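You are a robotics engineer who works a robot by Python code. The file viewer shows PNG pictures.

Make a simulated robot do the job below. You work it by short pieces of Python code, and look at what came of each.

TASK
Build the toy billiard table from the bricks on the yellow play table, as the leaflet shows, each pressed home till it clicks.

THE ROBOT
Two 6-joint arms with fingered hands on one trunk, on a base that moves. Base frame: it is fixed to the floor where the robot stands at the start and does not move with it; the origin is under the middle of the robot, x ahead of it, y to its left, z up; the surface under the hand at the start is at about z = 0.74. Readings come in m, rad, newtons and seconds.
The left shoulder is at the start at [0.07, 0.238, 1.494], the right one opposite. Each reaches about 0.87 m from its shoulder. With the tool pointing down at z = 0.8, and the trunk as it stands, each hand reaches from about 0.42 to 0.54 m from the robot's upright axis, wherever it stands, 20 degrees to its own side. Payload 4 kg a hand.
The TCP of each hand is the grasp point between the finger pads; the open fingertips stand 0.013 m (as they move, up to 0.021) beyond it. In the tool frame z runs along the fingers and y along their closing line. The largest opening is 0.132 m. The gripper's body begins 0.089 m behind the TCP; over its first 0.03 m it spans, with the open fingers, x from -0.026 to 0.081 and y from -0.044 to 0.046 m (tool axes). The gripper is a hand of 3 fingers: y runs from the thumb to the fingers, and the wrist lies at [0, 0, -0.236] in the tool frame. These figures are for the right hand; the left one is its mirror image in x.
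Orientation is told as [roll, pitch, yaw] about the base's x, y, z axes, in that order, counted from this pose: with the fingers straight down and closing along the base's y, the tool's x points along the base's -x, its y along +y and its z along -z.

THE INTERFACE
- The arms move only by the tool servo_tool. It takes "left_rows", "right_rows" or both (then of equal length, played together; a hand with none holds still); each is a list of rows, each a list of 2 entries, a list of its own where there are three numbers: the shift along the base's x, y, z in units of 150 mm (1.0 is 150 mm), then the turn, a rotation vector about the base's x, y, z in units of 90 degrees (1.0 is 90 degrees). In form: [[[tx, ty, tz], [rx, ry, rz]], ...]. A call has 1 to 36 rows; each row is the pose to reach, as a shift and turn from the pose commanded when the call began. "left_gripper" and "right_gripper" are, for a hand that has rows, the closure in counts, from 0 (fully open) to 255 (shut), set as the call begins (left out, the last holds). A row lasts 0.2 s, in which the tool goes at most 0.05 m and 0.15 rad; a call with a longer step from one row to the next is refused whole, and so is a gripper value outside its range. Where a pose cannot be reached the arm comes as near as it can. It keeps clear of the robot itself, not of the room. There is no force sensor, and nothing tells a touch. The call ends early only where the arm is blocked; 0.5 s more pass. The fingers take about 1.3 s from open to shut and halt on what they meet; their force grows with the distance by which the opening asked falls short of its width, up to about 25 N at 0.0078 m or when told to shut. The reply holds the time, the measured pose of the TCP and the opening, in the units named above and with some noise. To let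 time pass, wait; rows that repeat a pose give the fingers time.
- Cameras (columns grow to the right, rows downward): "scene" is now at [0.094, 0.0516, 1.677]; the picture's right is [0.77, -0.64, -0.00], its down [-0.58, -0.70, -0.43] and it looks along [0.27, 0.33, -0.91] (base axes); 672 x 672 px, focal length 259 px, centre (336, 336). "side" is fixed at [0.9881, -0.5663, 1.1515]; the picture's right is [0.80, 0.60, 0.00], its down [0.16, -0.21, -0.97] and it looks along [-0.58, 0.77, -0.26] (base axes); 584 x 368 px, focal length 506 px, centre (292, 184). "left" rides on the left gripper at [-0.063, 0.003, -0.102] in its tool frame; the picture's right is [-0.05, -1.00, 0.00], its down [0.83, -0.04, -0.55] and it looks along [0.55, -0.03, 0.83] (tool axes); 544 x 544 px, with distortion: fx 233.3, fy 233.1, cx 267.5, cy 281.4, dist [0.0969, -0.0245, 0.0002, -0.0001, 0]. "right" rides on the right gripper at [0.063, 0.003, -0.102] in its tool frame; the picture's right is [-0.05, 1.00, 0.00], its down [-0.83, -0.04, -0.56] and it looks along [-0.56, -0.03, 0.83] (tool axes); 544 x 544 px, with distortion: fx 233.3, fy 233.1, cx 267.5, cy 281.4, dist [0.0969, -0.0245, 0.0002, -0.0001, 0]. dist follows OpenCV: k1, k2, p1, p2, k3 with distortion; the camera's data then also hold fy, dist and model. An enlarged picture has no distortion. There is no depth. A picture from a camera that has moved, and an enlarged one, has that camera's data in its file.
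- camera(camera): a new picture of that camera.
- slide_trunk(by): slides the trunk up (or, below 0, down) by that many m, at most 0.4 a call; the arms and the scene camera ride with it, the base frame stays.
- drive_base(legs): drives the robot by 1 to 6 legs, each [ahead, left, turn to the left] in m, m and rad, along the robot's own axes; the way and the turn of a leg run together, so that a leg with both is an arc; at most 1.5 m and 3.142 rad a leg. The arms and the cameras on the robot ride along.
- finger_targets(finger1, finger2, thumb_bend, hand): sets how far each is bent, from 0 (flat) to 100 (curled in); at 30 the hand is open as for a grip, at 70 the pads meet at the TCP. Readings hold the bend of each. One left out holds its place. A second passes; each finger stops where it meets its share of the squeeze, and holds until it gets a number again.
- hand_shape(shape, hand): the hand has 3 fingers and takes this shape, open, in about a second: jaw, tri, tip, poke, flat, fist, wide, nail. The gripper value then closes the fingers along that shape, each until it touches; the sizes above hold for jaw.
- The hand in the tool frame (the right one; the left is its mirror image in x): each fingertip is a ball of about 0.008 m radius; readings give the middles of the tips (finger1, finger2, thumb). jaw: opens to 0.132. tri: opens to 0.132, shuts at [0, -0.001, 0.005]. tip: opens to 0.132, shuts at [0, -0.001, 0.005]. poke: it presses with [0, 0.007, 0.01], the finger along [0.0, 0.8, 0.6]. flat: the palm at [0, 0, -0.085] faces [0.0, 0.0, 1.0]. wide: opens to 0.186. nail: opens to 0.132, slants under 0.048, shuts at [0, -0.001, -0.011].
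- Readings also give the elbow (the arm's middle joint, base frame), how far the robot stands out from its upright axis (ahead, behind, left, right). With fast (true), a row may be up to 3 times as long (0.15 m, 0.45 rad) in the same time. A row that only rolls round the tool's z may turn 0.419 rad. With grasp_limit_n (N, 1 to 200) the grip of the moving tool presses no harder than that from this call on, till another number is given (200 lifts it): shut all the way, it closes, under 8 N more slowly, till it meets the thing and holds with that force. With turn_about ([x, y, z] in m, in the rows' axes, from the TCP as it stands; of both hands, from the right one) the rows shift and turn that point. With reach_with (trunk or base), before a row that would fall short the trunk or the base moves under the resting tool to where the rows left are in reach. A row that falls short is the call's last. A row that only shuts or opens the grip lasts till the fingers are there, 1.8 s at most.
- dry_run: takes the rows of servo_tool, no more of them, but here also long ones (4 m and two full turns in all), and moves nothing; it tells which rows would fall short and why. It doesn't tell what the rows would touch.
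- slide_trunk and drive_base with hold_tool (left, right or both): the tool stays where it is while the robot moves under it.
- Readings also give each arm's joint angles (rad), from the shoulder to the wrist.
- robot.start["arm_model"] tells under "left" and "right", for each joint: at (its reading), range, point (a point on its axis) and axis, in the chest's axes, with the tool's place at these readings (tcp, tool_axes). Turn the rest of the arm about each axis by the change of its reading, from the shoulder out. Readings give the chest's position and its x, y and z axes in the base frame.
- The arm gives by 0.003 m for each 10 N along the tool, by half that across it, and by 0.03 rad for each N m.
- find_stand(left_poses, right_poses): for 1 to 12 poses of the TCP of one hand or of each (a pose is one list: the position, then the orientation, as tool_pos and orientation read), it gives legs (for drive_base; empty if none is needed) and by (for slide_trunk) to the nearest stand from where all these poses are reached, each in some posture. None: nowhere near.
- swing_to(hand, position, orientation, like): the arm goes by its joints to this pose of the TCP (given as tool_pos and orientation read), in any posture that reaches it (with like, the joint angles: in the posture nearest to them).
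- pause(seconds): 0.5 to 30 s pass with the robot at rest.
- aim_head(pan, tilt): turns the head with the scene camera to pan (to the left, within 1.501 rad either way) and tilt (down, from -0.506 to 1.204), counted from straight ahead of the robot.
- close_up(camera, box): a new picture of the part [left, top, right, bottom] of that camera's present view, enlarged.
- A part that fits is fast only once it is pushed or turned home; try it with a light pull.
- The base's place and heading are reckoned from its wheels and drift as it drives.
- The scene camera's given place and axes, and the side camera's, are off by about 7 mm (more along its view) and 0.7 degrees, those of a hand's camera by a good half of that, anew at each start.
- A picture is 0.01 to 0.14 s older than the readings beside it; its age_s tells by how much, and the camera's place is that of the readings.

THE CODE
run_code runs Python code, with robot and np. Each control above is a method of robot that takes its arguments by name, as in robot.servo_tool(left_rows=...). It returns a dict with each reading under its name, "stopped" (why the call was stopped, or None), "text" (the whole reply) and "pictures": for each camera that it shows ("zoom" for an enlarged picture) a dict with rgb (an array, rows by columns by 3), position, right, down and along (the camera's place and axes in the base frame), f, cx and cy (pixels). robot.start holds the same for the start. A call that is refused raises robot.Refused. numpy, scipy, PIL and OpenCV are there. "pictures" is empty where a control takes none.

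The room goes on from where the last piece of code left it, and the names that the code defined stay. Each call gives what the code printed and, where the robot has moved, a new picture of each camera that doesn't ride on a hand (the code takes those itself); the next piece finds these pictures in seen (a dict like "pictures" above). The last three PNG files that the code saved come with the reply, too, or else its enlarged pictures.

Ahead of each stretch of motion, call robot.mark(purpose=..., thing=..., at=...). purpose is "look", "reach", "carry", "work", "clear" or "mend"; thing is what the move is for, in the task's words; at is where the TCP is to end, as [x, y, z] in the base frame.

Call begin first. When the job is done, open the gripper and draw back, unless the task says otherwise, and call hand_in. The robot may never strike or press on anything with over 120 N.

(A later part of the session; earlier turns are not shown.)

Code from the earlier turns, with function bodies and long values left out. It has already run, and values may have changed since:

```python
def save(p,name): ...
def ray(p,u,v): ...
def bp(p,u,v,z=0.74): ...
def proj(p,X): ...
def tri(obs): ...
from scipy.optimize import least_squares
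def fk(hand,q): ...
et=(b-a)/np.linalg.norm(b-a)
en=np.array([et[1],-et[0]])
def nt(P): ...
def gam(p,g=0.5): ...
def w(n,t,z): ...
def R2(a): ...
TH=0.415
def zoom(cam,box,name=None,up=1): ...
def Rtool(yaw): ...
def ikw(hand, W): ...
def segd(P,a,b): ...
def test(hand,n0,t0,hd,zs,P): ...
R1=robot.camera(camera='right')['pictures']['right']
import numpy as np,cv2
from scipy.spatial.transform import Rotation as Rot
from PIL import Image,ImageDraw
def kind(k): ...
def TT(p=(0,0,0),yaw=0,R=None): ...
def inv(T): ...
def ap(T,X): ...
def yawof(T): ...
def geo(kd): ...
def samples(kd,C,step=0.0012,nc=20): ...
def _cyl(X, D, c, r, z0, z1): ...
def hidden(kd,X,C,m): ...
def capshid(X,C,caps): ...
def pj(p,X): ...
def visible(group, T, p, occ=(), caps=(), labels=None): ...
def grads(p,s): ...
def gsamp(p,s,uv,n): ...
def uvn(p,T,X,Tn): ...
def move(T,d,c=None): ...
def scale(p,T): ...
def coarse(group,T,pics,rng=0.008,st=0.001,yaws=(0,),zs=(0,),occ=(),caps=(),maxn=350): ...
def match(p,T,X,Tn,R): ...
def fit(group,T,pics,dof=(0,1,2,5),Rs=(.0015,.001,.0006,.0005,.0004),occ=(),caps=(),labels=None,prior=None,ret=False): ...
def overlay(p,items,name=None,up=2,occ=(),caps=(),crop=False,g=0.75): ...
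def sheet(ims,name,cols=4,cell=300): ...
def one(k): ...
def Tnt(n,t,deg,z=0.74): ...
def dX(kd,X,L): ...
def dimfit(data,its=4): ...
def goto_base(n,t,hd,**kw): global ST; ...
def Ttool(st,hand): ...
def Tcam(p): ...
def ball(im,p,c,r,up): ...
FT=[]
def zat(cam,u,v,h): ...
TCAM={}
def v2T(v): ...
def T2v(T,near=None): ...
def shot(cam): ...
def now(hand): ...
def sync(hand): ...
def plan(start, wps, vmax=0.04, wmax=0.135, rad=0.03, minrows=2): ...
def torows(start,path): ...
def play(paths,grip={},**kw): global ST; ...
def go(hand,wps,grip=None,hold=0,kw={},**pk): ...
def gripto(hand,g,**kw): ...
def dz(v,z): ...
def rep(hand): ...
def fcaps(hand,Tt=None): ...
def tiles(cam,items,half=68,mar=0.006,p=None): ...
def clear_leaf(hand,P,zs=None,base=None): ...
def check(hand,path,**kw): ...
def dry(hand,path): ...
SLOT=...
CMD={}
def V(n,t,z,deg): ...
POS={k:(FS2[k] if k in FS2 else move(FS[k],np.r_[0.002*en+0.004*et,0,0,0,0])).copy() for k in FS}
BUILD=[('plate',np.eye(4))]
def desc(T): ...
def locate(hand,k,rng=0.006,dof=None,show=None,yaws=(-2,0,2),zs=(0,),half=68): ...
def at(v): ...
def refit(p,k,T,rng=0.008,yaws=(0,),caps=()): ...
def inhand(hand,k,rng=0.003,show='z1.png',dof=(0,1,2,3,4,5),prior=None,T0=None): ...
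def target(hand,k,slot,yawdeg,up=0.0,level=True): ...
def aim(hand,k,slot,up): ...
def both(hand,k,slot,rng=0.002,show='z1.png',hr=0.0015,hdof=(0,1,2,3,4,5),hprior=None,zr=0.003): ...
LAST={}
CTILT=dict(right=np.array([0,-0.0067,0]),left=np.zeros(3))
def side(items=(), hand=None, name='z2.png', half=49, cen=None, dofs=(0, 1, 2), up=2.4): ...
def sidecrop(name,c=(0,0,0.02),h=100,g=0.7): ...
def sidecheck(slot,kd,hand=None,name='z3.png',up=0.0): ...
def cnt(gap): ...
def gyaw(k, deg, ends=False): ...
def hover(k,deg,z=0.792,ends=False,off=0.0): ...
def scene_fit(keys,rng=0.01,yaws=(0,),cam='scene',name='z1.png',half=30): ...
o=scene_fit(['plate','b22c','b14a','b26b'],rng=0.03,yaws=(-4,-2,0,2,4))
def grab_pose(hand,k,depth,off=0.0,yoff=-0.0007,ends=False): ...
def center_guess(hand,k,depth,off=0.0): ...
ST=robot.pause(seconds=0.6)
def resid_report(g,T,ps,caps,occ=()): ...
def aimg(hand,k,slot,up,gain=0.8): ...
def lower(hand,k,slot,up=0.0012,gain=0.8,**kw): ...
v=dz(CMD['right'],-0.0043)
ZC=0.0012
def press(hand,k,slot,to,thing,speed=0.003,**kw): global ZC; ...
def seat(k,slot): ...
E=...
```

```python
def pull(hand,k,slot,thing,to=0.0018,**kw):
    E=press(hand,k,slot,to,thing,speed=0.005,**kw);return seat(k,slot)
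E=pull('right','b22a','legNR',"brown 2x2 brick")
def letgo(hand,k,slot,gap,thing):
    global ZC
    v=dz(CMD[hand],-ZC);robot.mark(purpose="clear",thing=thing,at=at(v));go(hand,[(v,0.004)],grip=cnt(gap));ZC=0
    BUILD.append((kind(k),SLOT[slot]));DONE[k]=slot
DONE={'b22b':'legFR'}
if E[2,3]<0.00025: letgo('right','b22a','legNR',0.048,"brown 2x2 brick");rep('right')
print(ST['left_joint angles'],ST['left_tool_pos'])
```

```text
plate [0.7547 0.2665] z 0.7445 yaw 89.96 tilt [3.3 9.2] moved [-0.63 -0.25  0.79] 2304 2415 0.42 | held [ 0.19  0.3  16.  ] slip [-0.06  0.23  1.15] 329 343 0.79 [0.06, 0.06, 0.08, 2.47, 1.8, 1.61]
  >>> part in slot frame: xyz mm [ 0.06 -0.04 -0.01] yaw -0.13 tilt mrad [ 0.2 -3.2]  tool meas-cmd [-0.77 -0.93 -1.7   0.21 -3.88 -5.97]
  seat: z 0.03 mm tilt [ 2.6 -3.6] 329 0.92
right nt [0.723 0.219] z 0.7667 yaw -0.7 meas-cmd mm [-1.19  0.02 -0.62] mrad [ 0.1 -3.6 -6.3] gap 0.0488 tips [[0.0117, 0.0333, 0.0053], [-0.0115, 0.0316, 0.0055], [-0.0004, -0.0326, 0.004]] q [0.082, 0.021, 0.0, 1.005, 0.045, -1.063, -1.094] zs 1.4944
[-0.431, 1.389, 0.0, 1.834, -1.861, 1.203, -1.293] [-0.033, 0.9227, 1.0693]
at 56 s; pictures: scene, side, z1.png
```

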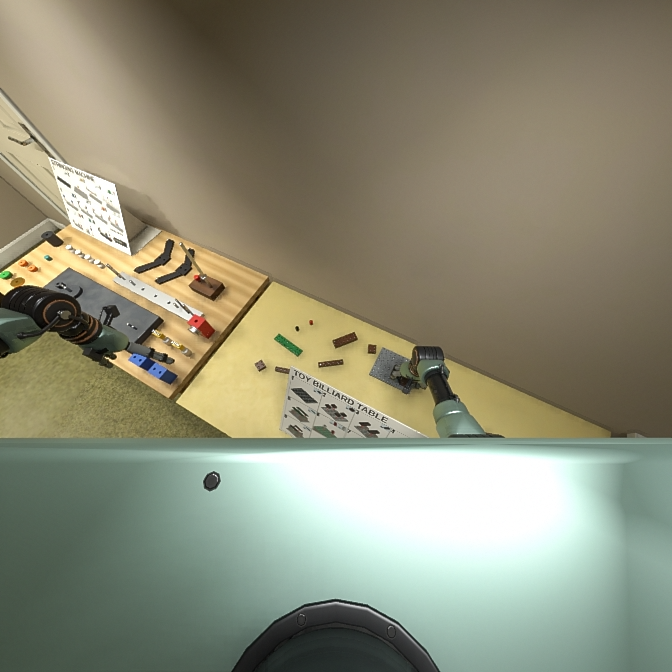

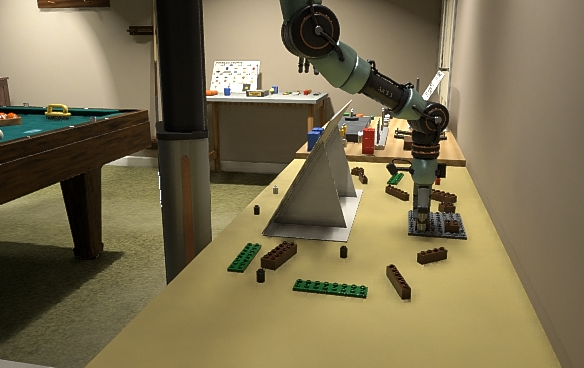

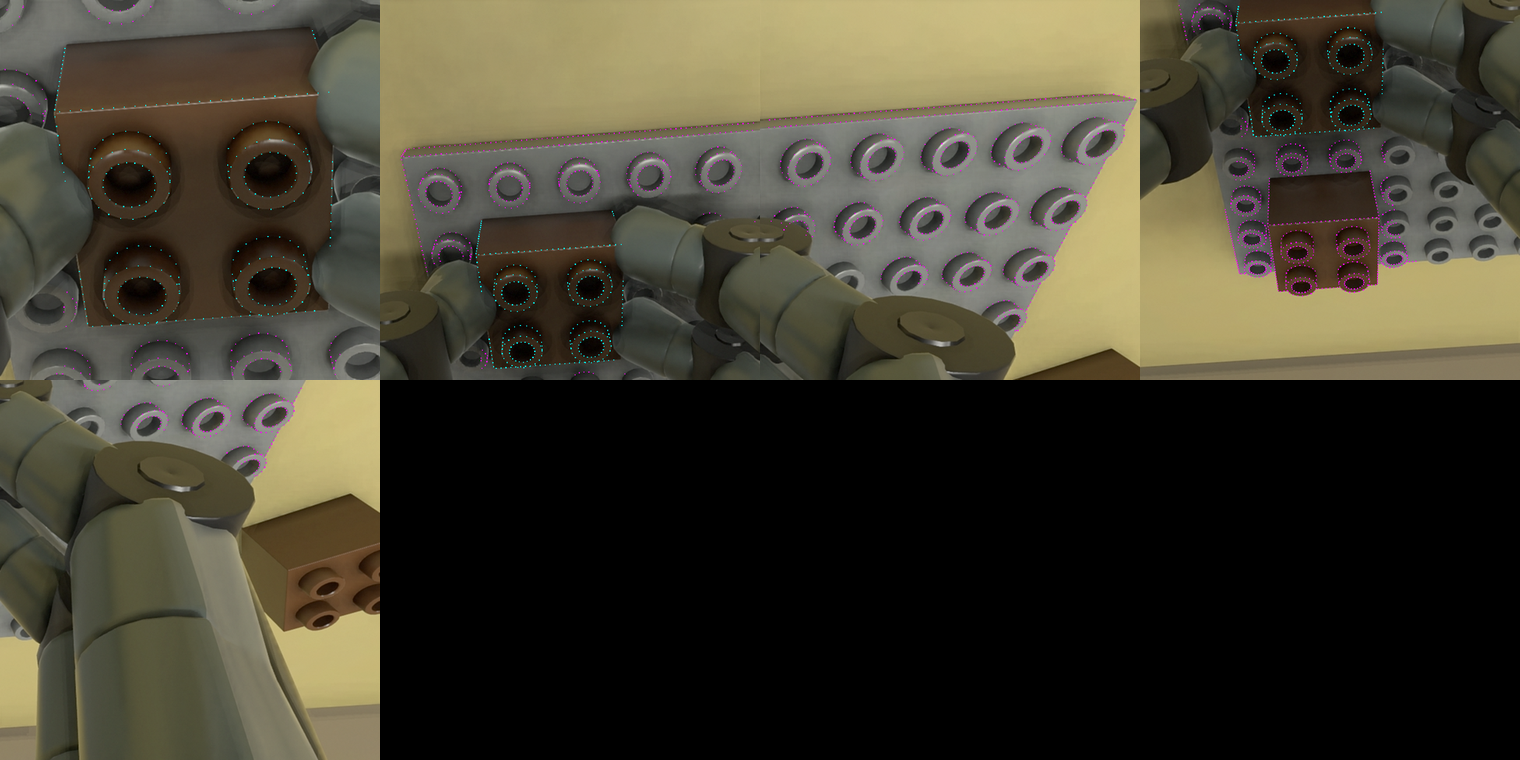

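```python
def Tchest(base=None,zs=None):
    x,y,h=ST['robot x, y, heading'] if base is None else base;return TT([x,y,ST['chest position'][2] if zs is None else zs],h)
def ikfull(hand,v,q0,base=None,zs=None):
    T=inv(Tchest(base,zs))@v2T(v);idx=[0,1,3,4,5,6]
    def f(x):
        q=np.zeros(7);q[idx]=x;p,R,_=fk(hand,q);return np.r_[p-T[:3,3],0.3*Rot.from_matrix(R@T[:3,:3].T).as_rotvec()]
    s=least_squares(f,np.array(q0)[idx]);q=np.zeros(7);q[idx]=s.x;return q,np.linalg.norm(s.fun)
def carried(v,b0,b1):
    T=Tchest(b1)@inv(Tchest(b0))@v2T(v);return T2v(T,v[5]+b1[2]-b0[2])
bR=np.array(ST['robot x, y, heading']);bL=bR+[0,0,-0.99];print(bR,nt(bR),np.degrees(bR[2]-TH))
POS['b22c']=TT([*(o['b22c'][:2,3]+np.r_[-0.0026*en+0.008*et]),0.743],yawof(o['b22c']))
vL=hover('b22c',-68,z=0.83);vR=carried(vL,bL,bR);print(nt(vL),nt(vR),np.degrees(vR[5]-TH))
q1,e=ikfull('left',vR,[0.2,0.3,0,1,-0.3,-1,0.8]);print(q1.round(2),e)
q0=np.array(ST['left_joint angles']);Tc=Tchest()
for s in np.linspace(0,1,9):
    p_,R_,pts=fk('left',q0+(q1-q0)*s);P=ap(Tc,p_);print(round(s,2),nt(P),P[2].round(3),'wrist',nt(ap(Tc,pts[5])),ap(Tc,pts[5])[2].round(2),'elbow',nt(ap(Tc,pts[3])),ap(Tc,pts[3])[2].round(2))
pk=hover('b26a',76,z=0.83)
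for s in np.linspace(0,1,8):
    b=bR+(bL-bR)*s;a=clear_leaf('left',carried(vL,bL,b),base=b);c_=clear_leaf('right',carried(pk,bR,b),base=b);print(round(s,2),a[0].round(2),np.round(a[1:],3),c_[0].round(2),np.round(c_[1:],3),nt(carried(pk,bR,b)))
for k in ['b22d','b26b','gC','red','k3','b16b','b14b']:
    a=clear_leaf('left',np.r_[POS[k][:2,3],0.75],base=bL);print(k,a[0].round(2),np.round(a[1:],3))
for P in [(0.787,0.315,0.765),(0.723,0.315,0.765),(0.723,0.267,0.79),(0.787,0.267,0.79),(0.745,0.29,0.81),(0.715,0.323,0.81)]:
    a=clear_leaf('left',w(*P),base=bL);print(P,a[0].round(2),np.round(a[1:],3))
```

```text
[0.1332 0.328  0.905 ] [0.254 0.247] 28.07493196141034
[0.789 0.379] [0.437 0.767] -11.613680126383285
[ 0.07  0.29  0.    1.17  0.31 -1.26  0.76] 3.1002843407974266e-14
0.0 [0.335 0.856] 1.073 wrist [0.335 0.856] 1.31 elbow [0.057 0.766] 1.43
0.12 [0.431 0.835] 1.076 wrist [0.327 0.869] 1.29 elbow [0.052 0.751] 1.39
0.25 [0.508 0.859] 1.112 wrist [0.322 0.876] 1.26 elbow [0.055 0.734] 1.35
0.38 [0.54  0.923] 1.144 wrist [0.322 0.876] 1.22 elbow [0.065 0.715] 1.31
0.5 [0.524 0.994] 1.137 wrist [0.33  0.869] 1.19 elbow [0.082 0.693] 1.28
0.62 [0.48  1.033] 1.078 wrist [0.345 0.855] 1.15 elbow [0.105 0.67 ] 1.25
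0.75 [0.438 1.01 ] 0.98 wrist [0.368 0.833] 1.12 elbow [0.134 0.646] 1.22
0.88 [0.422 0.915] 0.883 wrist [0.399 0.804] 1.09 elbow [0.167 0.62 ] 1.2
1.0 [0.437 0.767] 0.83 wrist [0.437 0.767] 1.07 elbow [0.204 0.593] 1.19
0.0 [0.07 0.29 1.17] [0.    0.202 0.146] [-0.98  0.28  1.83] [0.    0.106 0.033] [ 0.441 -0.007]
0.14 [0.07 0.29 1.17] [0.    0.154 0.115] [-0.98  0.28  1.83] [0.    0.146 0.066] [ 0.403 -0.031]
0.29 [0.07 0.29 1.17] [0.    0.112 0.091] [-0.98  0.28  1.83] [0.    0.184 0.098] [ 0.362 -0.049]
0.43 [0.07 0.29 1.17] [0.    0.082 0.082] [-0.98  0.28  1.83] [0.    0.22  0.129] [ 0.32  -0.062]
0.57 [0.07 0.29 1.17] [0.    0.069 0.099] [-0.98  0.28  1.83] [0.    0.253 0.158] [ 0.275 -0.068]
0.71 [0.07 0.29 1.17] [0.    0.074 0.134] [-0.98  0.28  1.83] [0.    0.285 0.186] [ 0.231 -0.068]
0.86 [0.07 0.29 1.17] [0.    0.086 0.167] [-0.98  0.28  1.83] [0.    0.315 0.212] [ 0.187 -0.061]
1.0 [0.07 0.29 1.17] [0.    0.101 0.19 ] [-0.98  0.28  1.83] [0.    0.343 0.236] [ 0.144 -0.049]
b22d [-0.64  0.61  0.91] [0.    0.132 0.108]
b26b [0.12 0.39 0.69] [0.    0.096 0.178]
gC [-0.32  0.62  0.77] [0.    0.106 0.117]
red [0.23 0.59 0.25] [0.019 0.143 0.192]
k3 [0.11 0.62 0.25] [0.007 0.13  0.173]
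b16b [-0.29  0.37  1.17] [0.    0.024 0.066]
b14b [-0.63  0.54  1.16] [0.    0.052 0.026]
(0.787, 0.315, 0.765) [0.3  0.14 0.67] [0.    0.104 0.191]
(0.723, 0.315, 0.765) [0.06 0.09 1.01] [0.    0.052 0.127]
(0.723, 0.267, 0.79) [0.08 0.01 1.08] [0.    0.058 0.127]
(0.787, 0.267, 0.79) [0.31 0.07 0.78] [0.    0.105 0.191]
(0.745, 0.29, 0.81) [0.08 0.08 1.15] [0.    0.071 0.149]
(0.715, 0.323, 0.81) [-0.06  0.12  1.3 ] [0.    0.058 0.119]
at 56 s; pictures: none, as the robot has not moved
```

```python
c=CMD['right'].copy();pk=hover('b26a',76,z=0.83);c0=c.copy();c0[3:5]=0
p=plan(c,[(dz(c0,0.06),0.025),V(0.65,0.0,0.84,30),V(0.56,-0.04,0.84,55),pk],rad=0.05);check('right',p)
robot.mark(purpose="clear",thing="brown 2x2 brick",at=at(pk))
play({'right':p});rep('right')
vL=hover('b22c',-68,z=0.95);vR=carried(vL,bL,bR);q1,e=ikfull('left',vR,[0.2,0.3,0,1,-0.3,-1,0.8]);print(q1.round(2),e)
for s in np.linspace(0,1,9):
    p_,R_,pts=fk('left',q0+(q1-q0)*s);P=ap(Tc,p_);print(round(s,2),nt(P),P[2].round(3))
S=shot('scene');print('blue',nt(bp(S,166,372,0.82)),nt(bp(S,135,356,0.82)),'red',nt(bp(S,203,322,0.85)),'pole',nt(bp(S,205,285,0.78)))
locate('right','b26a',0.005,show='z1.png');
```

```text
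check right rows 16 ik err 0.000 arm clr 0.056 hand clr 0.033 qmin [-0.98  0.01  1.01] qmax [0.1  0.56 1.83]
right nt [ 0.438 -0.006] z 0.8297 yaw 76.1 meas-cmd mm [-2.61 -0.01 -0.34] mrad [-3.6 -2.4 -2.6] gap 0.0491 tips [[0.0117, 0.0333, 0.0053], [-0.0117, 0.0333, 0.0049], [-0.0004, -0.0326, 0.004]] q [-0.99, 0.271, 0.0, 1.831, 0.197, -0.829, -2.314] zs 1.4945
[-0.03  0.43  0.    1.64  0.43 -1.61  0.91] 4.595816475914128e-10
0.0 [0.335 0.856] 1.073
0.12 [0.447 0.816] 1.088
0.25 [0.533 0.828] 1.146
0.38 [0.568 0.886] 1.201
0.5 [0.551 0.959] 1.211
0.62 [0.506 1.003] 1.162
0.75 [0.462 0.986] 1.073
0.88 [0.439 0.899] 0.988
1.0 [0.437 0.767] 0.95
blue [0.346 0.962] [0.339 1.104] red [0.555 0.96 ] pole [0.718 1.132]
b26a [ 0.4434 -0.0082] z 0.7444 yaw 75.95 tilt [0. 0.] moved [3.  0.4 1.6] 2.21 {'n': 894, 'N': 928, 'sg': 0.65, 'sd': [0.01, 0.03, 0.08, 0.0, 0.0, 0.5]}
at 60 s; pictures: scene, side, z1.png
```

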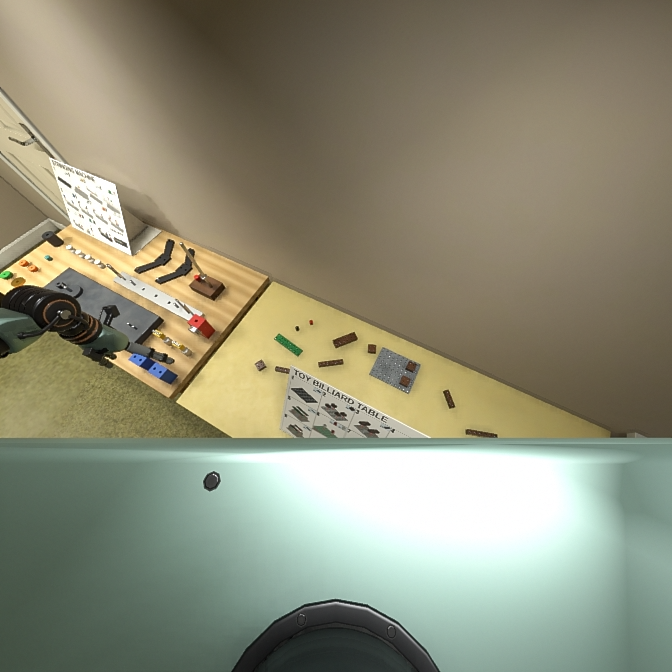

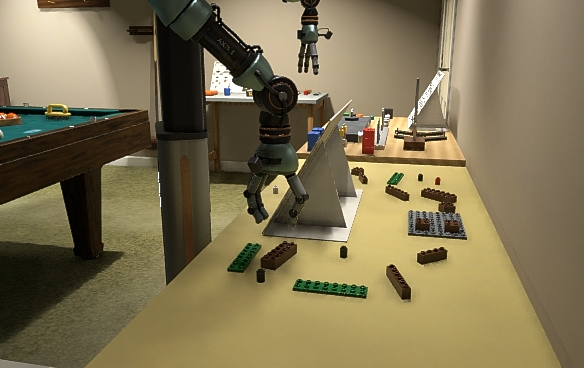

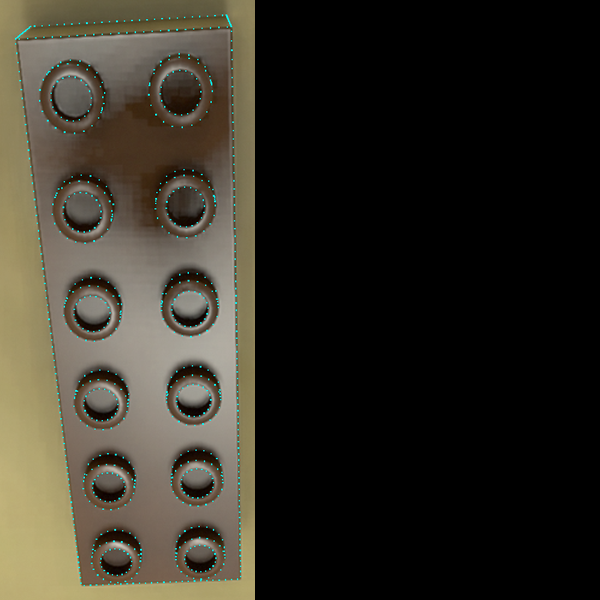

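```python
robot.mark(purpose="reach",thing="brown 2x2 brick",at=at(np.r_[vL[:2],0.763]))
ST=robot.swing_to(hand='left',position=at(vR),orientation=[0,0,float(vR[5])],like=[float(x) for x in q1])
print(ST['stopped'],ST['left_joint angles'],ST['left_tool_pos'],ST['left_orientation'],ST['time_s'])
CMD['left']=vR.copy()
```

```text
None [-0.038, 0.435, 0.0, 1.649, 0.429, -1.607, 0.909] [0.0914, 0.8791, 0.9496] [0.002, 0.006, 0.208] 65.2
at 65 s; pictures: scene, side
```

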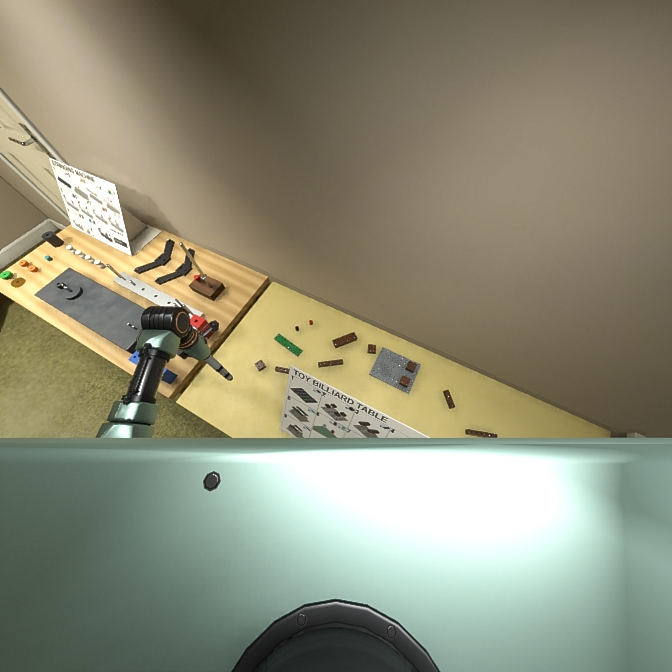

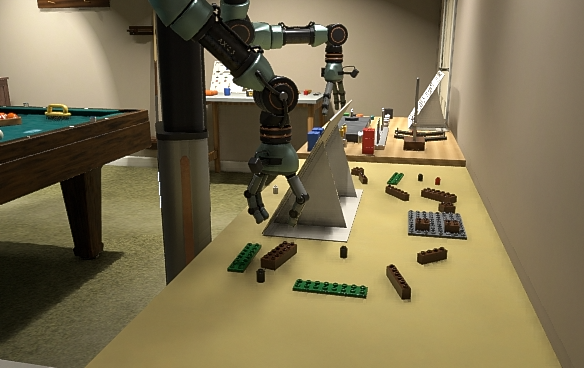

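```python
def turn(da,legs=None):
    global ST
    b0=np.array(ST['robot x, y, heading']);ST=robot.drive_base(legs=legs or [[0,0,float(da)]])
    if ST['stopped']:print('STOPPED',ST['stopped'])
    b1=np.array(ST['robot x, y, heading'])
    for h in ('left','right'):
        g=carried(CMD[h],b0,b1);m=T2v(now(h),g[5]);print(h,'meas-carried',((m-g)*1e3).round(1));CMD[h]=np.r_[m[:2],g[2:5],m[5]]
    print('base',nt(b1),'heading %.1f'%np.degrees(b1[2]-TH),'zs',ST['chest position'][2]);return ST
robot.mark(purpose="reach",thing="brown 2x2 brick",at=at(np.r_[vL[:2],0.763]))
turn(-0.99)
o=scene_fit(['plate','b22c','b14a','b26b','b22b'][:4],rng=0.02,yaws=(-2,0,2))
save(shot('left'),'z2.png')
```

```text
left meas-carried [-0.8  6.4 -0.8  2.9  4.4  9.4]
right meas-carried [ 1.2  4.8 -1.6 -3.8 -2.5  3.8]
base [0.253 0.246] heading -27.7 zs 1.4944
scene plate [0.7508 0.268 ] z 0.7428 yaw 90.65 tilt [0. 0.] vs POS nt [-0.004  0.001] 1.9 5142 5225 0.64
scene b22c [0.7824 0.3802] z 0.7428 yaw 22.58 tilt [0. 0.] vs POS nt [-0.007  0.001] 2.73 354 382 0.41
scene b14a [0.7372 0.0571] z 0.7428 yaw 39.51 tilt [0. 0.] vs POS nt [-0.002  0.001] 2.8 440 461 0.48
scene b26b [0.7665 0.4903] z 0.7428 yaw 141.79 tilt [0. 0.] vs POS nt [-0.006  0.004] 3.02 1000 1025 0.56
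at 68 s; pictures: scene, side, z1.png, z2.png
```

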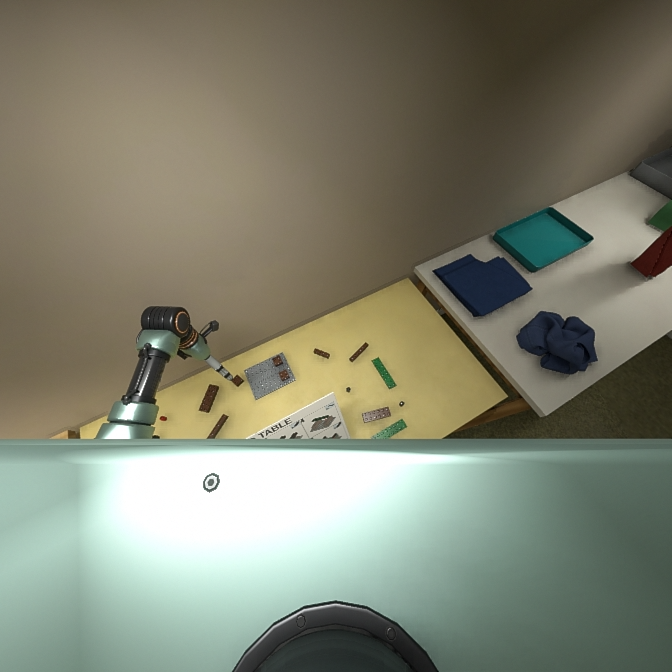

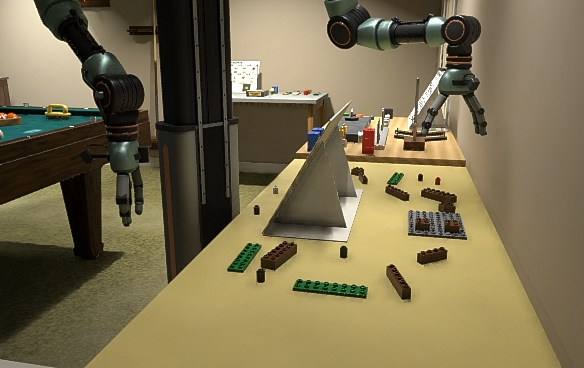

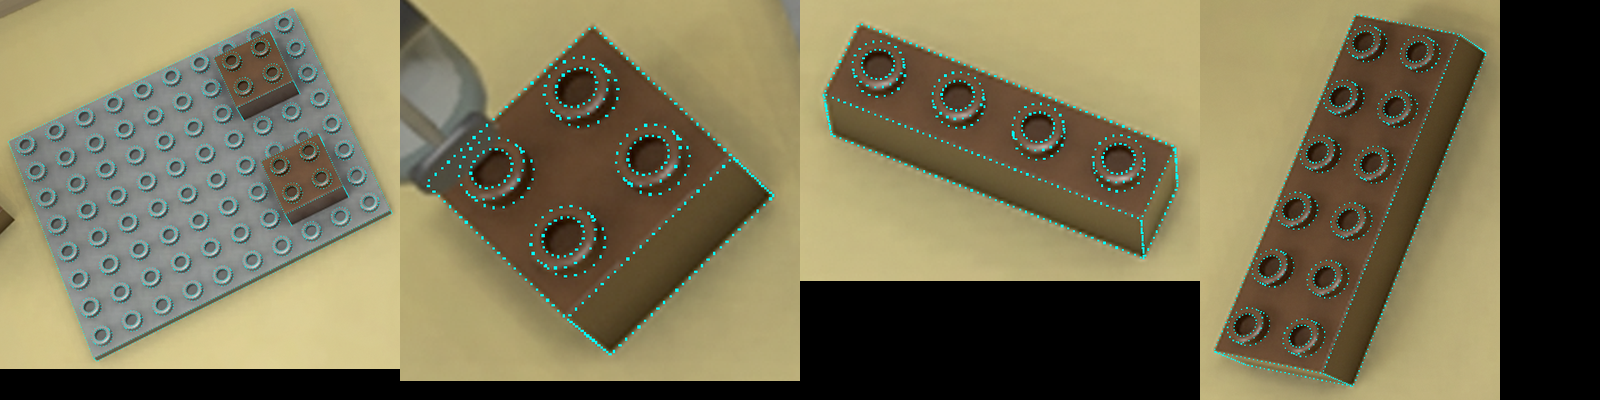

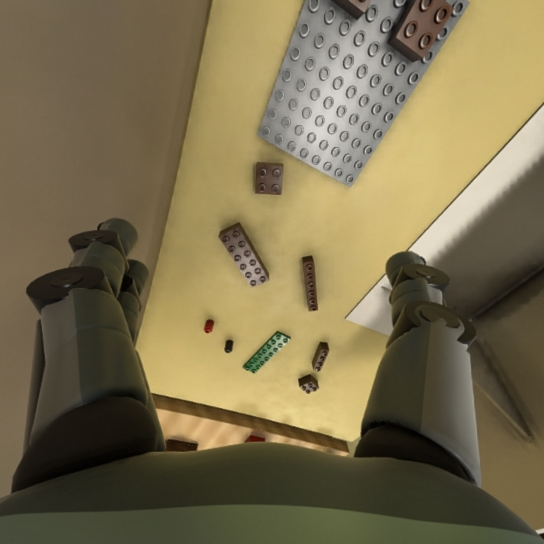

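```python
def resync():
    for h in ('left','right'):
        m=T2v(now(h),CMD[h][5]);print(h,'resync',((m-CMD[h])*1e3).round(1),'reading-cam',((np.array(ST[h+'_tool_pos'])-m[:3])*1e3).round(1));CMD[h][:2]=m[:2];CMD[h][5]=m[5]
ST=robot.pause(seconds=1.0);resync()
POS['plate']=TT([*POS['plate'][:2,3],0.743],yawof(POS['plate']))
ims=locate('left','plate',0.007,dof=range(6),zs=(-.004,-.002,0,.002,.004))
Tt=now('left');nz=Tt[:3,:3].T@POS['plate'][:3,2];z0=Tt[:3,:3].T@[0,0,1];CTILT['left']=np.cross(z0,nz);print('CTILT left',CTILT['left'])
zt=POS['plate'][2,3]
for k in ['b22c','b26b','b16b','gC','b14b','b22d','red','k3']:
    POS[k][2,3]=zt;ims+=locate('left',k,0.012,dof=(0,1) if kind(k)=='r' else (0,1,2,5))
sheet(ims,'z1.png',4,350)
```

```text
left resync [-0.3  1.2 -0.3  3.4  2.8  1.2] reading-cam [ 0.1 -1.1 -0.1]
right resync [ 0.4  0.2 -1.6 -3.6 -2.1  1.2] reading-cam [ 2.1 -1.1  1.4]
plate [0.7587 0.2585] z 0.7351 yaw 90.70 tilt [ 2.2 -0.2] moved [ 6.9 -5.7 -7.9] 1.43 {'n': 3670, 'N': 4238, 'sg': 1.27, 'sd': [0.02, 0.04, 0.1, 1.53, 1.52, 0.3]}
CTILT left [1.95795408e-03 1.05004090e-03 9.14211180e-06]
b22c [0.7894 0.3866] z 0.7343 yaw 22.76 tilt [0. 0.] moved [-3.1  7.1 -0.8] 1.66 {'n': 377, 'N': 382, 'sg': 0.67, 'sd': [0.06, 0.05, 0.38, 0.0, 0.0, 1.96]}
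b26b [0.7731 0.4977] z 0.7326 yaw 142.11 tilt [0. 0.] moved [-4.5 10.9 -2.5] 2.65 {'n': 997, 'N': 1026, 'sg': 0.53, 'sd': [0.05, 0.06, 0.14, 0.0, 0.0, 0.49]}
b16b [0.6602 0.4985] z 0.7329 yaw 126.42 tilt [0. 0.] moved [-3.6  9.3 -2.2] 2.07 {'n': 640, 'N': 652, 'sg': 0.55, 'sd': [0.17, 0.07, 0.26, 0.0, 0.0, 0.57]}
gC [0.6487 0.6872] z 0.7324 yaw 81.87 tilt [0. 0.] moved [-5.9  9.2 -2.8] 3.23 {'n': 1235, 'N': 1282, 'sg': 0.35, 'sd': [0.11, 0.1, 0.12, 0.0, 0.0, 0.35]}
b14b [0.5495 0.6403] z 0.7318 yaw 107.27 tilt [0. 0.] moved [-5.6  8.1 -3.3] 3.34 {'n': 442, 'N': 456, 'sg': 0.35, 'sd': [0.42, 0.2, 0.35, 0.0, 0.0, 0.9]}
b22d [0.523  0.7288] z 0.7318 yaw 64.02 tilt [0. 0.] moved [-6.3  7.7 -3.3] 3.2 {'n': 380, 'N': 414, 'sg': 0.39, 'sd': [0.58, 0.33, 0.42, 0.0, 0.0, 2.45]}
red [0.7772 0.655 ] z 0.7351 yaw 0.00 tilt [0. 0.] moved [-4.7  8.3  0. ] 3.05 {'n': 148, 'N': 151, 'sg': 0.89, 'sd': [0.08, 0.1, 0.0, 0.0, 0.0, 0.0]}
k3 [0.7259 0.6895] z 0.7351 yaw 0.00 tilt [0. 0.] moved [-4.4  7.6  0. ] 3.85 {'n': 144, 'N': 148, 'sg': 1.04, 'sd': [0.12, 0.13, 0.0, 0.0, 0.0, 0.0]}
at 69 s; pictures: scene, side, z1.png
```

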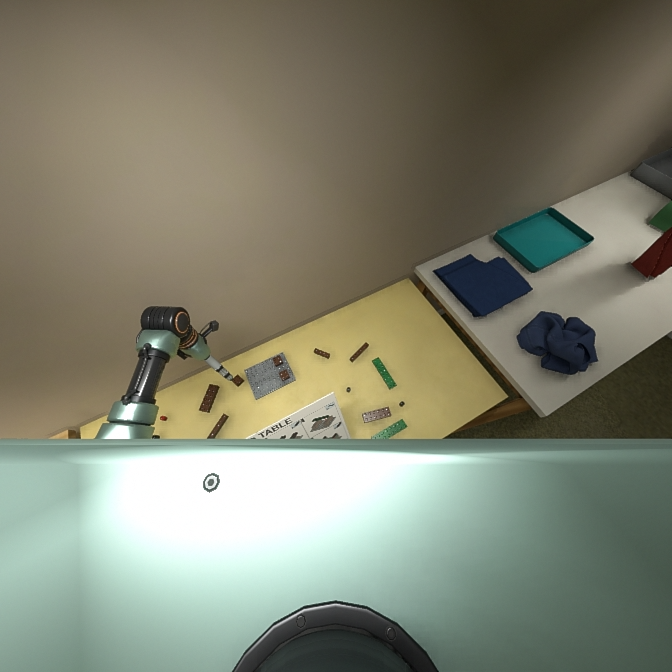

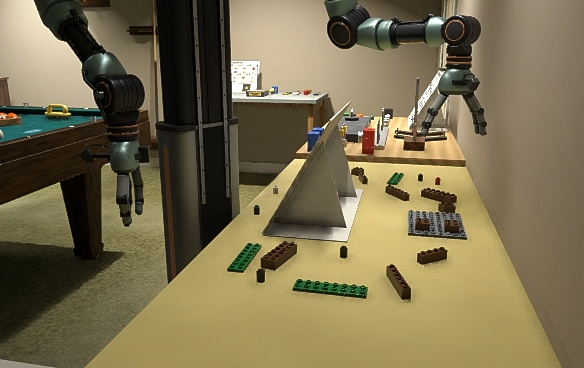

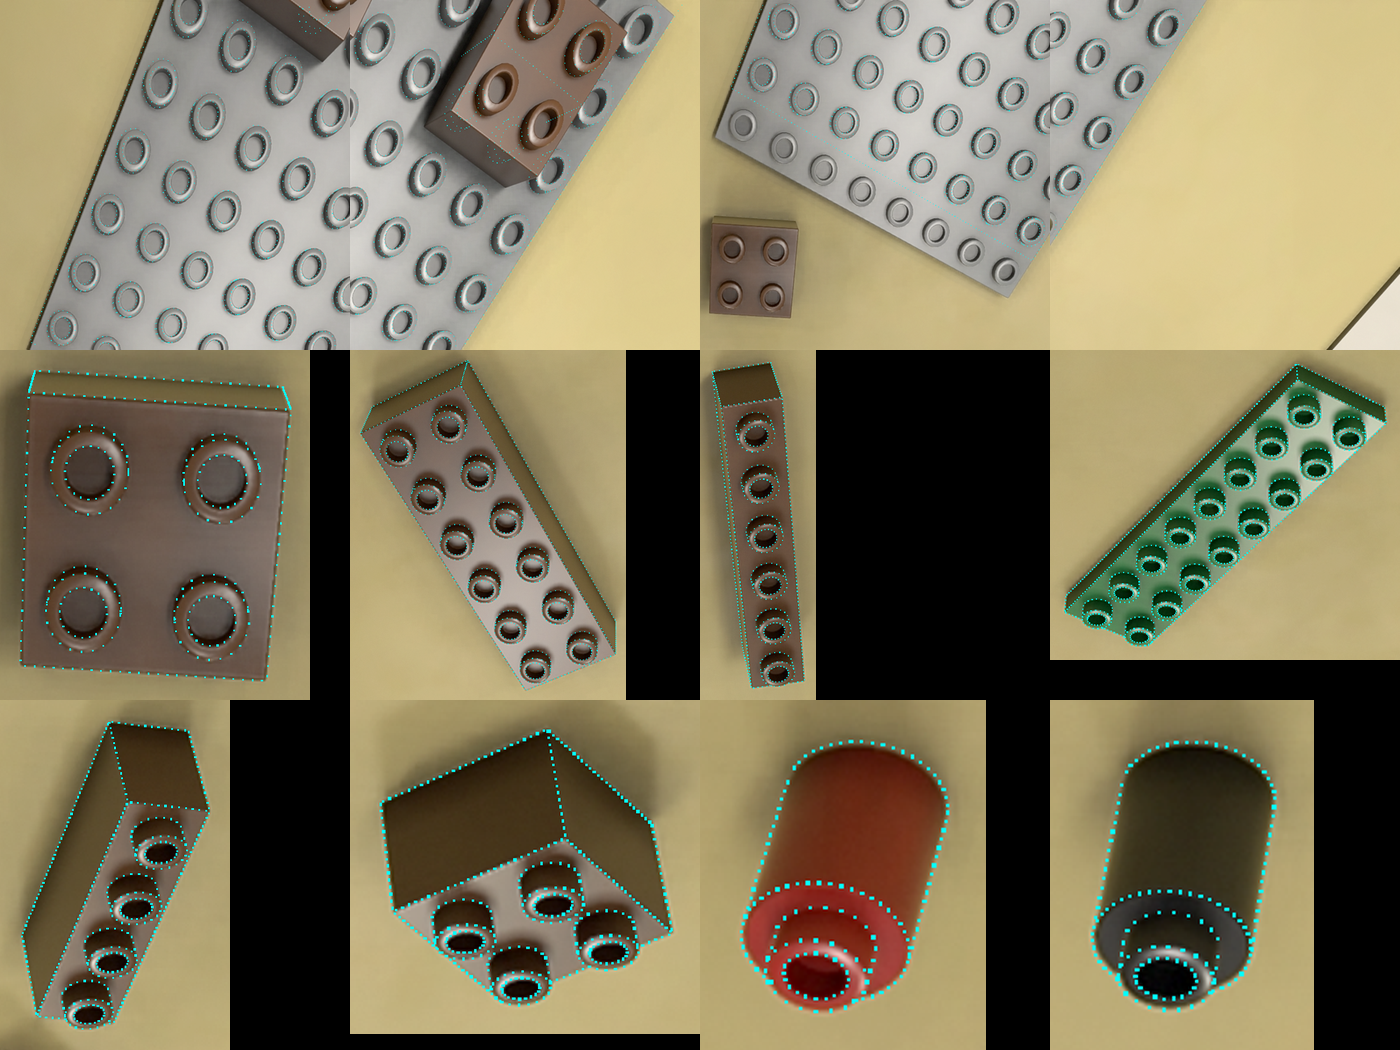

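```python
POS['plate']=POS['plate']@TT([0.016,0,0])
ims=locate('left','plate',0.002,dof=range(6),zs=(-.002,0,.002));ims=locate('left','plate',0.0,dof=range(6))
Tt=now('left');nz=Tt[:3,:3].T@POS['plate'][:3,2];z0=Tt[:3,:3].T@[0,0,1];CTILT['left']=np.cross(z0,nz);print('CTILT left',CTILT['left'])
Lp=shot('left');tipsL=ap(Tt,np.array(ST['left_fingertips']));FL=[];ims=[]
for c in (tipsL[:2].mean(0),tipsL[2]):
    u,v=proj(Lp,c)[0];p=zoom('left',[u-65,v-60,u+65,v+70]);FL.append(p);im=gam(p,.6).resize((816,816),Image.BICUBIC)
    for c in tipsL:ball(im,p,c,0.008,1.5)
    ims.append(im)
sheet(ims,'z1.png',2,816)
sheet([gam(p,.6).resize((816,816),Image.BICUBIC) for p in FT],'z2.png',2,816)
```

```text
plate [0.7578 0.274 ] z 0.7333 yaw 90.84 tilt [-2.5  0.7] moved [-0.4 -0.8 -1.8] 2.7 {'n': 4572, 'N': 4624, 'sg': 0.92, 'sd': [0.01, 0.02, 0.06, 0.78, 0.9, 0.19]}
plate [0.7578 0.2739] z 0.7333 yaw 90.84 tilt [-2.4  0.5] moved [ 0.  -0.  -0.1] 0 {'n': 4477, 'N': 4524, 'sg': 0.95, 'sd': [0.01, 0.02, 0.06, 0.81, 0.9, 0.19]}
CTILT left [-2.04853455e-03 -1.42225889e-03 -1.06709953e-05]
at 69 s; pictures: z1.png, z2.png
```

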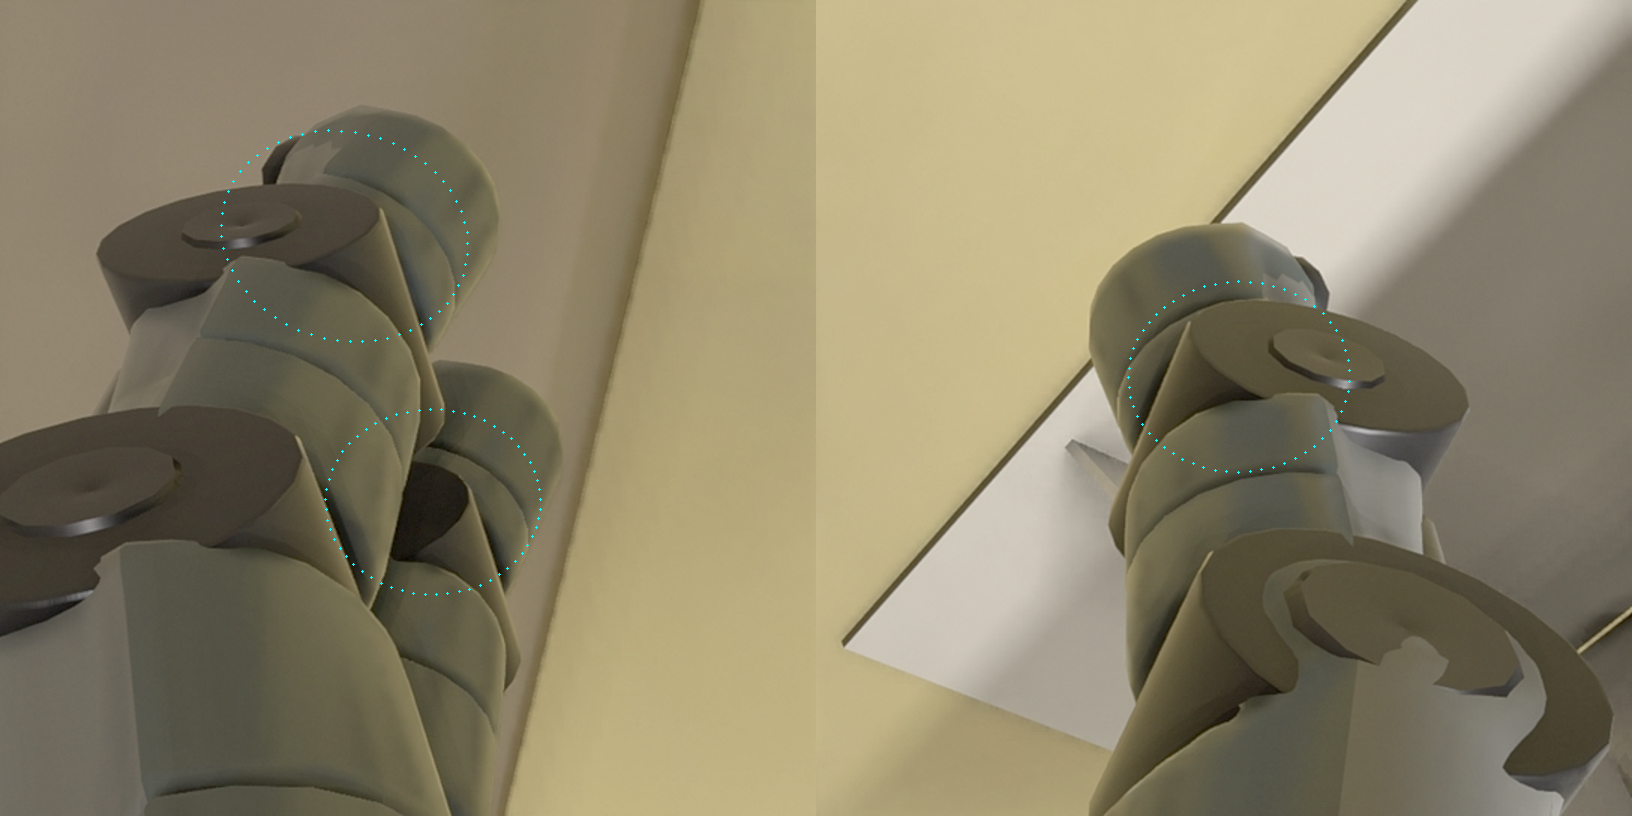

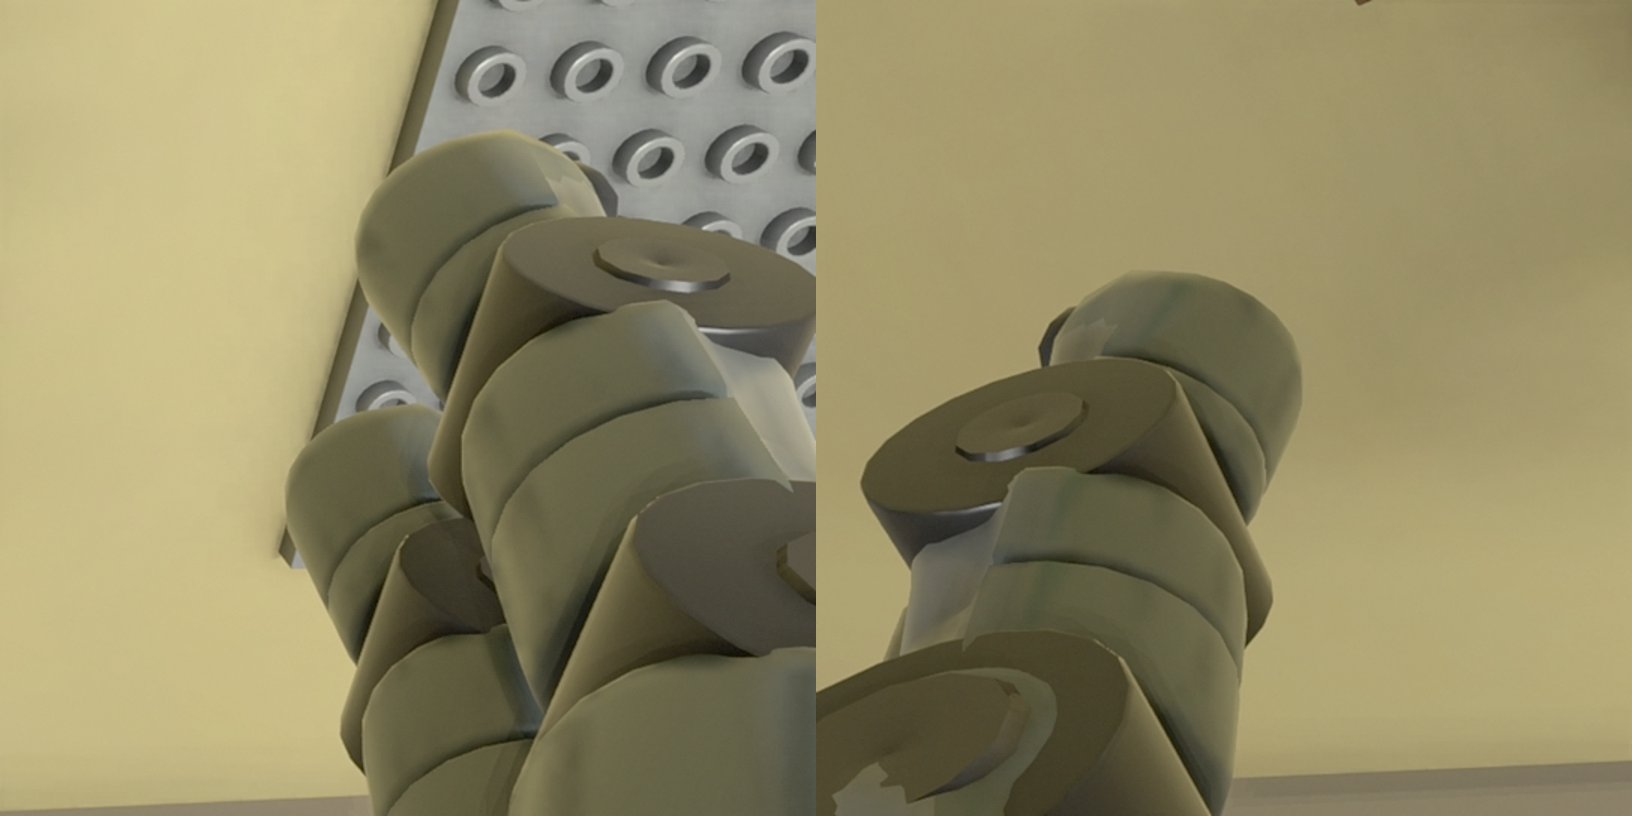

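```python
def toolray(hand,p,u,v):
    o_,d=ray(p,u,v);d=Tcam(p)[:3,:3].T@d;d=TCAM[hand][:3,:3]@d;return Rot.from_rotvec(-CTILT[hand]).apply(d)
Rr=[(FT[0],661/1.5,260/1.5,0.0228),(FT[1],205/1.5,424/1.5,0.0105),(FT[1],74/1.5,742/1.5,0.012),(R1,489,291,0.024)]
Lr=[(FL[0],241/1.5,222/1.5),(FL[1],512/1.5,356/1.5),(FL[1],584/1.5,621/1.5),(FL[0],85/1.5,486/1.5)]
for cR in ([0.063,0.003,-0.102],[0.0625,0.003,-0.100]):
    A=np.zeros((3,3));b=np.zeros(3);Ps=[]
    for (p,u,v,x),(p2,u2,v2) in zip(Rr,Lr):
        d=toolray('right',p,u,v);P=np.array(cR)+d*(x-cR[0])/d[0];Pm=P*[-1,1,1];d2=toolray('left',p2,u2,v2);M=np.eye(3)-np.outer(d2,d2);A+=M;b+=M@Pm;Ps.append((Pm,M))
    cL=np.linalg.solve(A,b);print(cR,cL.round(4),[round(np.linalg.norm(M@(Pm-cL))*1e3,2) for Pm,M in Ps],[P.round(4) for P,M in Ps])
```

```text
[0.063, 0.003, -0.102] [-0.0655  0.0017 -0.1115] [np.float64(0.97), np.float64(0.55), np.float64(0.55), np.float64(1.23)] [array([-0.0228,  0.0702, -0.0197]), array([-0.0105, -0.0741, -0.0173]), array([-0.012 , -0.0602, -0.0492]), array([-0.024 ,  0.0565, -0.0513])]
[0.0625, 0.003, -0.1] [-0.065   0.0017 -0.1094] [np.float64(0.96), np.float64(0.55), np.float64(0.55), np.float64(1.22)] [array([-0.0228,  0.0693, -0.0187]), array([-0.0105, -0.0733, -0.0162]), array([-0.012 , -0.0596, -0.0477]), array([-0.024 ,  0.0558, -0.05  ])]
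at 69 s; pictures: none, as the robot has not moved
```

```python
TCAM0={h:TCAM[h].copy() for h in TCAM}
CORR=dict(right=(np.zeros(3),np.array([0.0013,-0.0067,0])),left=(np.array([-0.0025,-0.001,-0.0097]),CTILT['left'].copy()))
def setcorr():
    for h,(dp,dr) in CORR.items():
        T=TCAM0[h].copy();T[:3,3]+=dp;T[:3,:3]=Rot.from_rotvec(-dr).as_matrix()@T[:3,:3];TCAM[h]=T
setcorr();CTILT=dict(right=np.zeros(3),left=np.zeros(3))
def fixpic(cam,p):
    p=dict(p)
    if cam in CORR:
        T=Tcam(p)@inv(TCAM0[cam])@TCAM[cam];p.update(position=T[:3,3],right=T[:3,0],down=T[:3,1],along=T[:3,2])
    return p
def shot(cam): return fixpic(cam,robot.camera(camera=cam)['pictures'][cam])
_zoom=zoom
def zoom(cam,box,name=None,up=1): return fixpic(cam,_zoom(cam,box,name,up))
dshift=now('left')[:3,:3]@CORR['left'][0]
for k in ['plate','b22c','b26b','b16b','gC','b14b','b22d','red','k3']:
    POS[k]=TT(POS[k][:3,3]+dshift,yawof(POS[k]))
    if kind(k)=='r':POS[k][2,3]=0.7425
    locate('left',k,0.003)
v=hover('b22c',-68);print(nt(v),np.degrees(v[5]-TH))
p=plan(CMD['left'],[dz(v,0.03),(v,0.015)]);check('left',p)
robot.mark(purpose="reach",thing="brown 2x2 brick",at=at(dz(v,-0.03)))
play({'left':np.vstack([p,p[-1:],p[-1:]])},{'left':cnt(0.046)});rep('left')
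locate('left','b22c',0.004,show='z1.png',zs=(-.002,0,.002));save(shot('left'),'z2.png')
```

```text
plate [0.7571 0.2714] z 0.7431 yaw 90.84 tilt [0. 0.] moved [-0.8 -0.1  0.2] 3.02 {'n': 4624, 'N': 4663, 'sg': 0.92, 'sd': [0.01, 0.01, 0.05, 0.0, 0.0, 0.16]}
b22c [0.7887 0.3841] z 0.7439 yaw 22.71 tilt [0. 0.] moved [-0.8 -0.1 -0.2] 2.45 {'n': 379, 'N': 382, 'sg': 0.73, 'sd': [0.06, 0.05, 0.41, 0.0, 0.0, 2.12]}
b26b [0.7724 0.495 ] z 0.7426 yaw 142.08 tilt [0. 0.] moved [-0.7 -0.2  0.3] 3.18 {'n': 996, 'N': 1026, 'sg': 0.5, 'sd': [0.05, 0.06, 0.14, 0.0, 0.0, 0.47]}
b16b [0.6597 0.4957] z 0.7434 yaw 126.43 tilt [0. 0.] moved [-0.5 -0.3  0.8] 2.73 {'n': 636, 'N': 652, 'sg': 0.52, 'sd': [0.17, 0.07, 0.24, 0.0, 0.0, 0.54]}
gC [0.6481 0.6845] z 0.7428 yaw 81.87 tilt [0. 0.] moved [-0.6 -0.2  0.7] 3.45 {'n': 1230, 'N': 1281, 'sg': 0.36, 'sd': [0.12, 0.1, 0.13, 0.0, 0.0, 0.35]}
b14b [0.5488 0.6377] z 0.7423 yaw 107.28 tilt [0. 0.] moved [-0.7 -0.2  0.8] 3.25 {'n': 443, 'N': 456, 'sg': 0.35, 'sd': [0.41, 0.19, 0.34, 0.0, 0.0, 0.89]}
b22d [0.5224 0.7262] z 0.7425 yaw 63.97 tilt [0. 0.] moved [-0.6 -0.2  1. ] 3.43 {'n': 384, 'N': 414, 'sg': 0.43, 'sd': [0.64, 0.36, 0.46, 0.0, 0.0, 2.67]}
red [0.7762 0.6552] z 0.7425 yaw 0.00 tilt [0. 0.] moved [-2.1  2.3  0. ] 3.15 {'n': 148, 'N': 151, 'sg': 0.61, 'sd': [0.06, 0.07, 0.0, 0.0, 0.0, 0.0]}
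k3 [0.7244 0.6901] z 0.7425 yaw 0.00 tilt [0. 0.] moved [-2.8  2.4  0. ] 3.64 {'n': 143, 'N': 148, 'sg': 0.66, 'sd': [0.08, 0.09, 0.0, 0.0, 0.0, 0.0]}
[0.789 0.384] -67.29256752014557
check left rows 7 ik err 0.000 arm clr 0.096 hand clr 0.182 qmin [-0.02  0.25  0.93] qmax [0.16 0.42 1.58]
left nt [0.789 0.385] z 0.7933 yaw -67.2 meas-cmd mm [0.25 1.16 1.33] mrad [-3.4  5.   1.8] gap 0.0459 tips [[-0.0124, 0.0301, 0.005], [0.0121, 0.0306, 0.0048], [0.0, -0.0324, 0.0039]] q [0.145, 0.248, 0.0, 0.962, 0.271, -1.131, 0.721] zs 1.4944
b22c [0.7881 0.3861] z 0.7437 yaw 22.78 tilt [0. 0.] moved [-1.3  1.7 -0.2] 2.76 {'n': 377, 'N': 382, 'sg': 1.03, 'sd': [0.06, 0.05, 0.16, 0.0, 0.0, 1.72]}
at 71 s; pictures: scene, side, z1.png, z2.png
```

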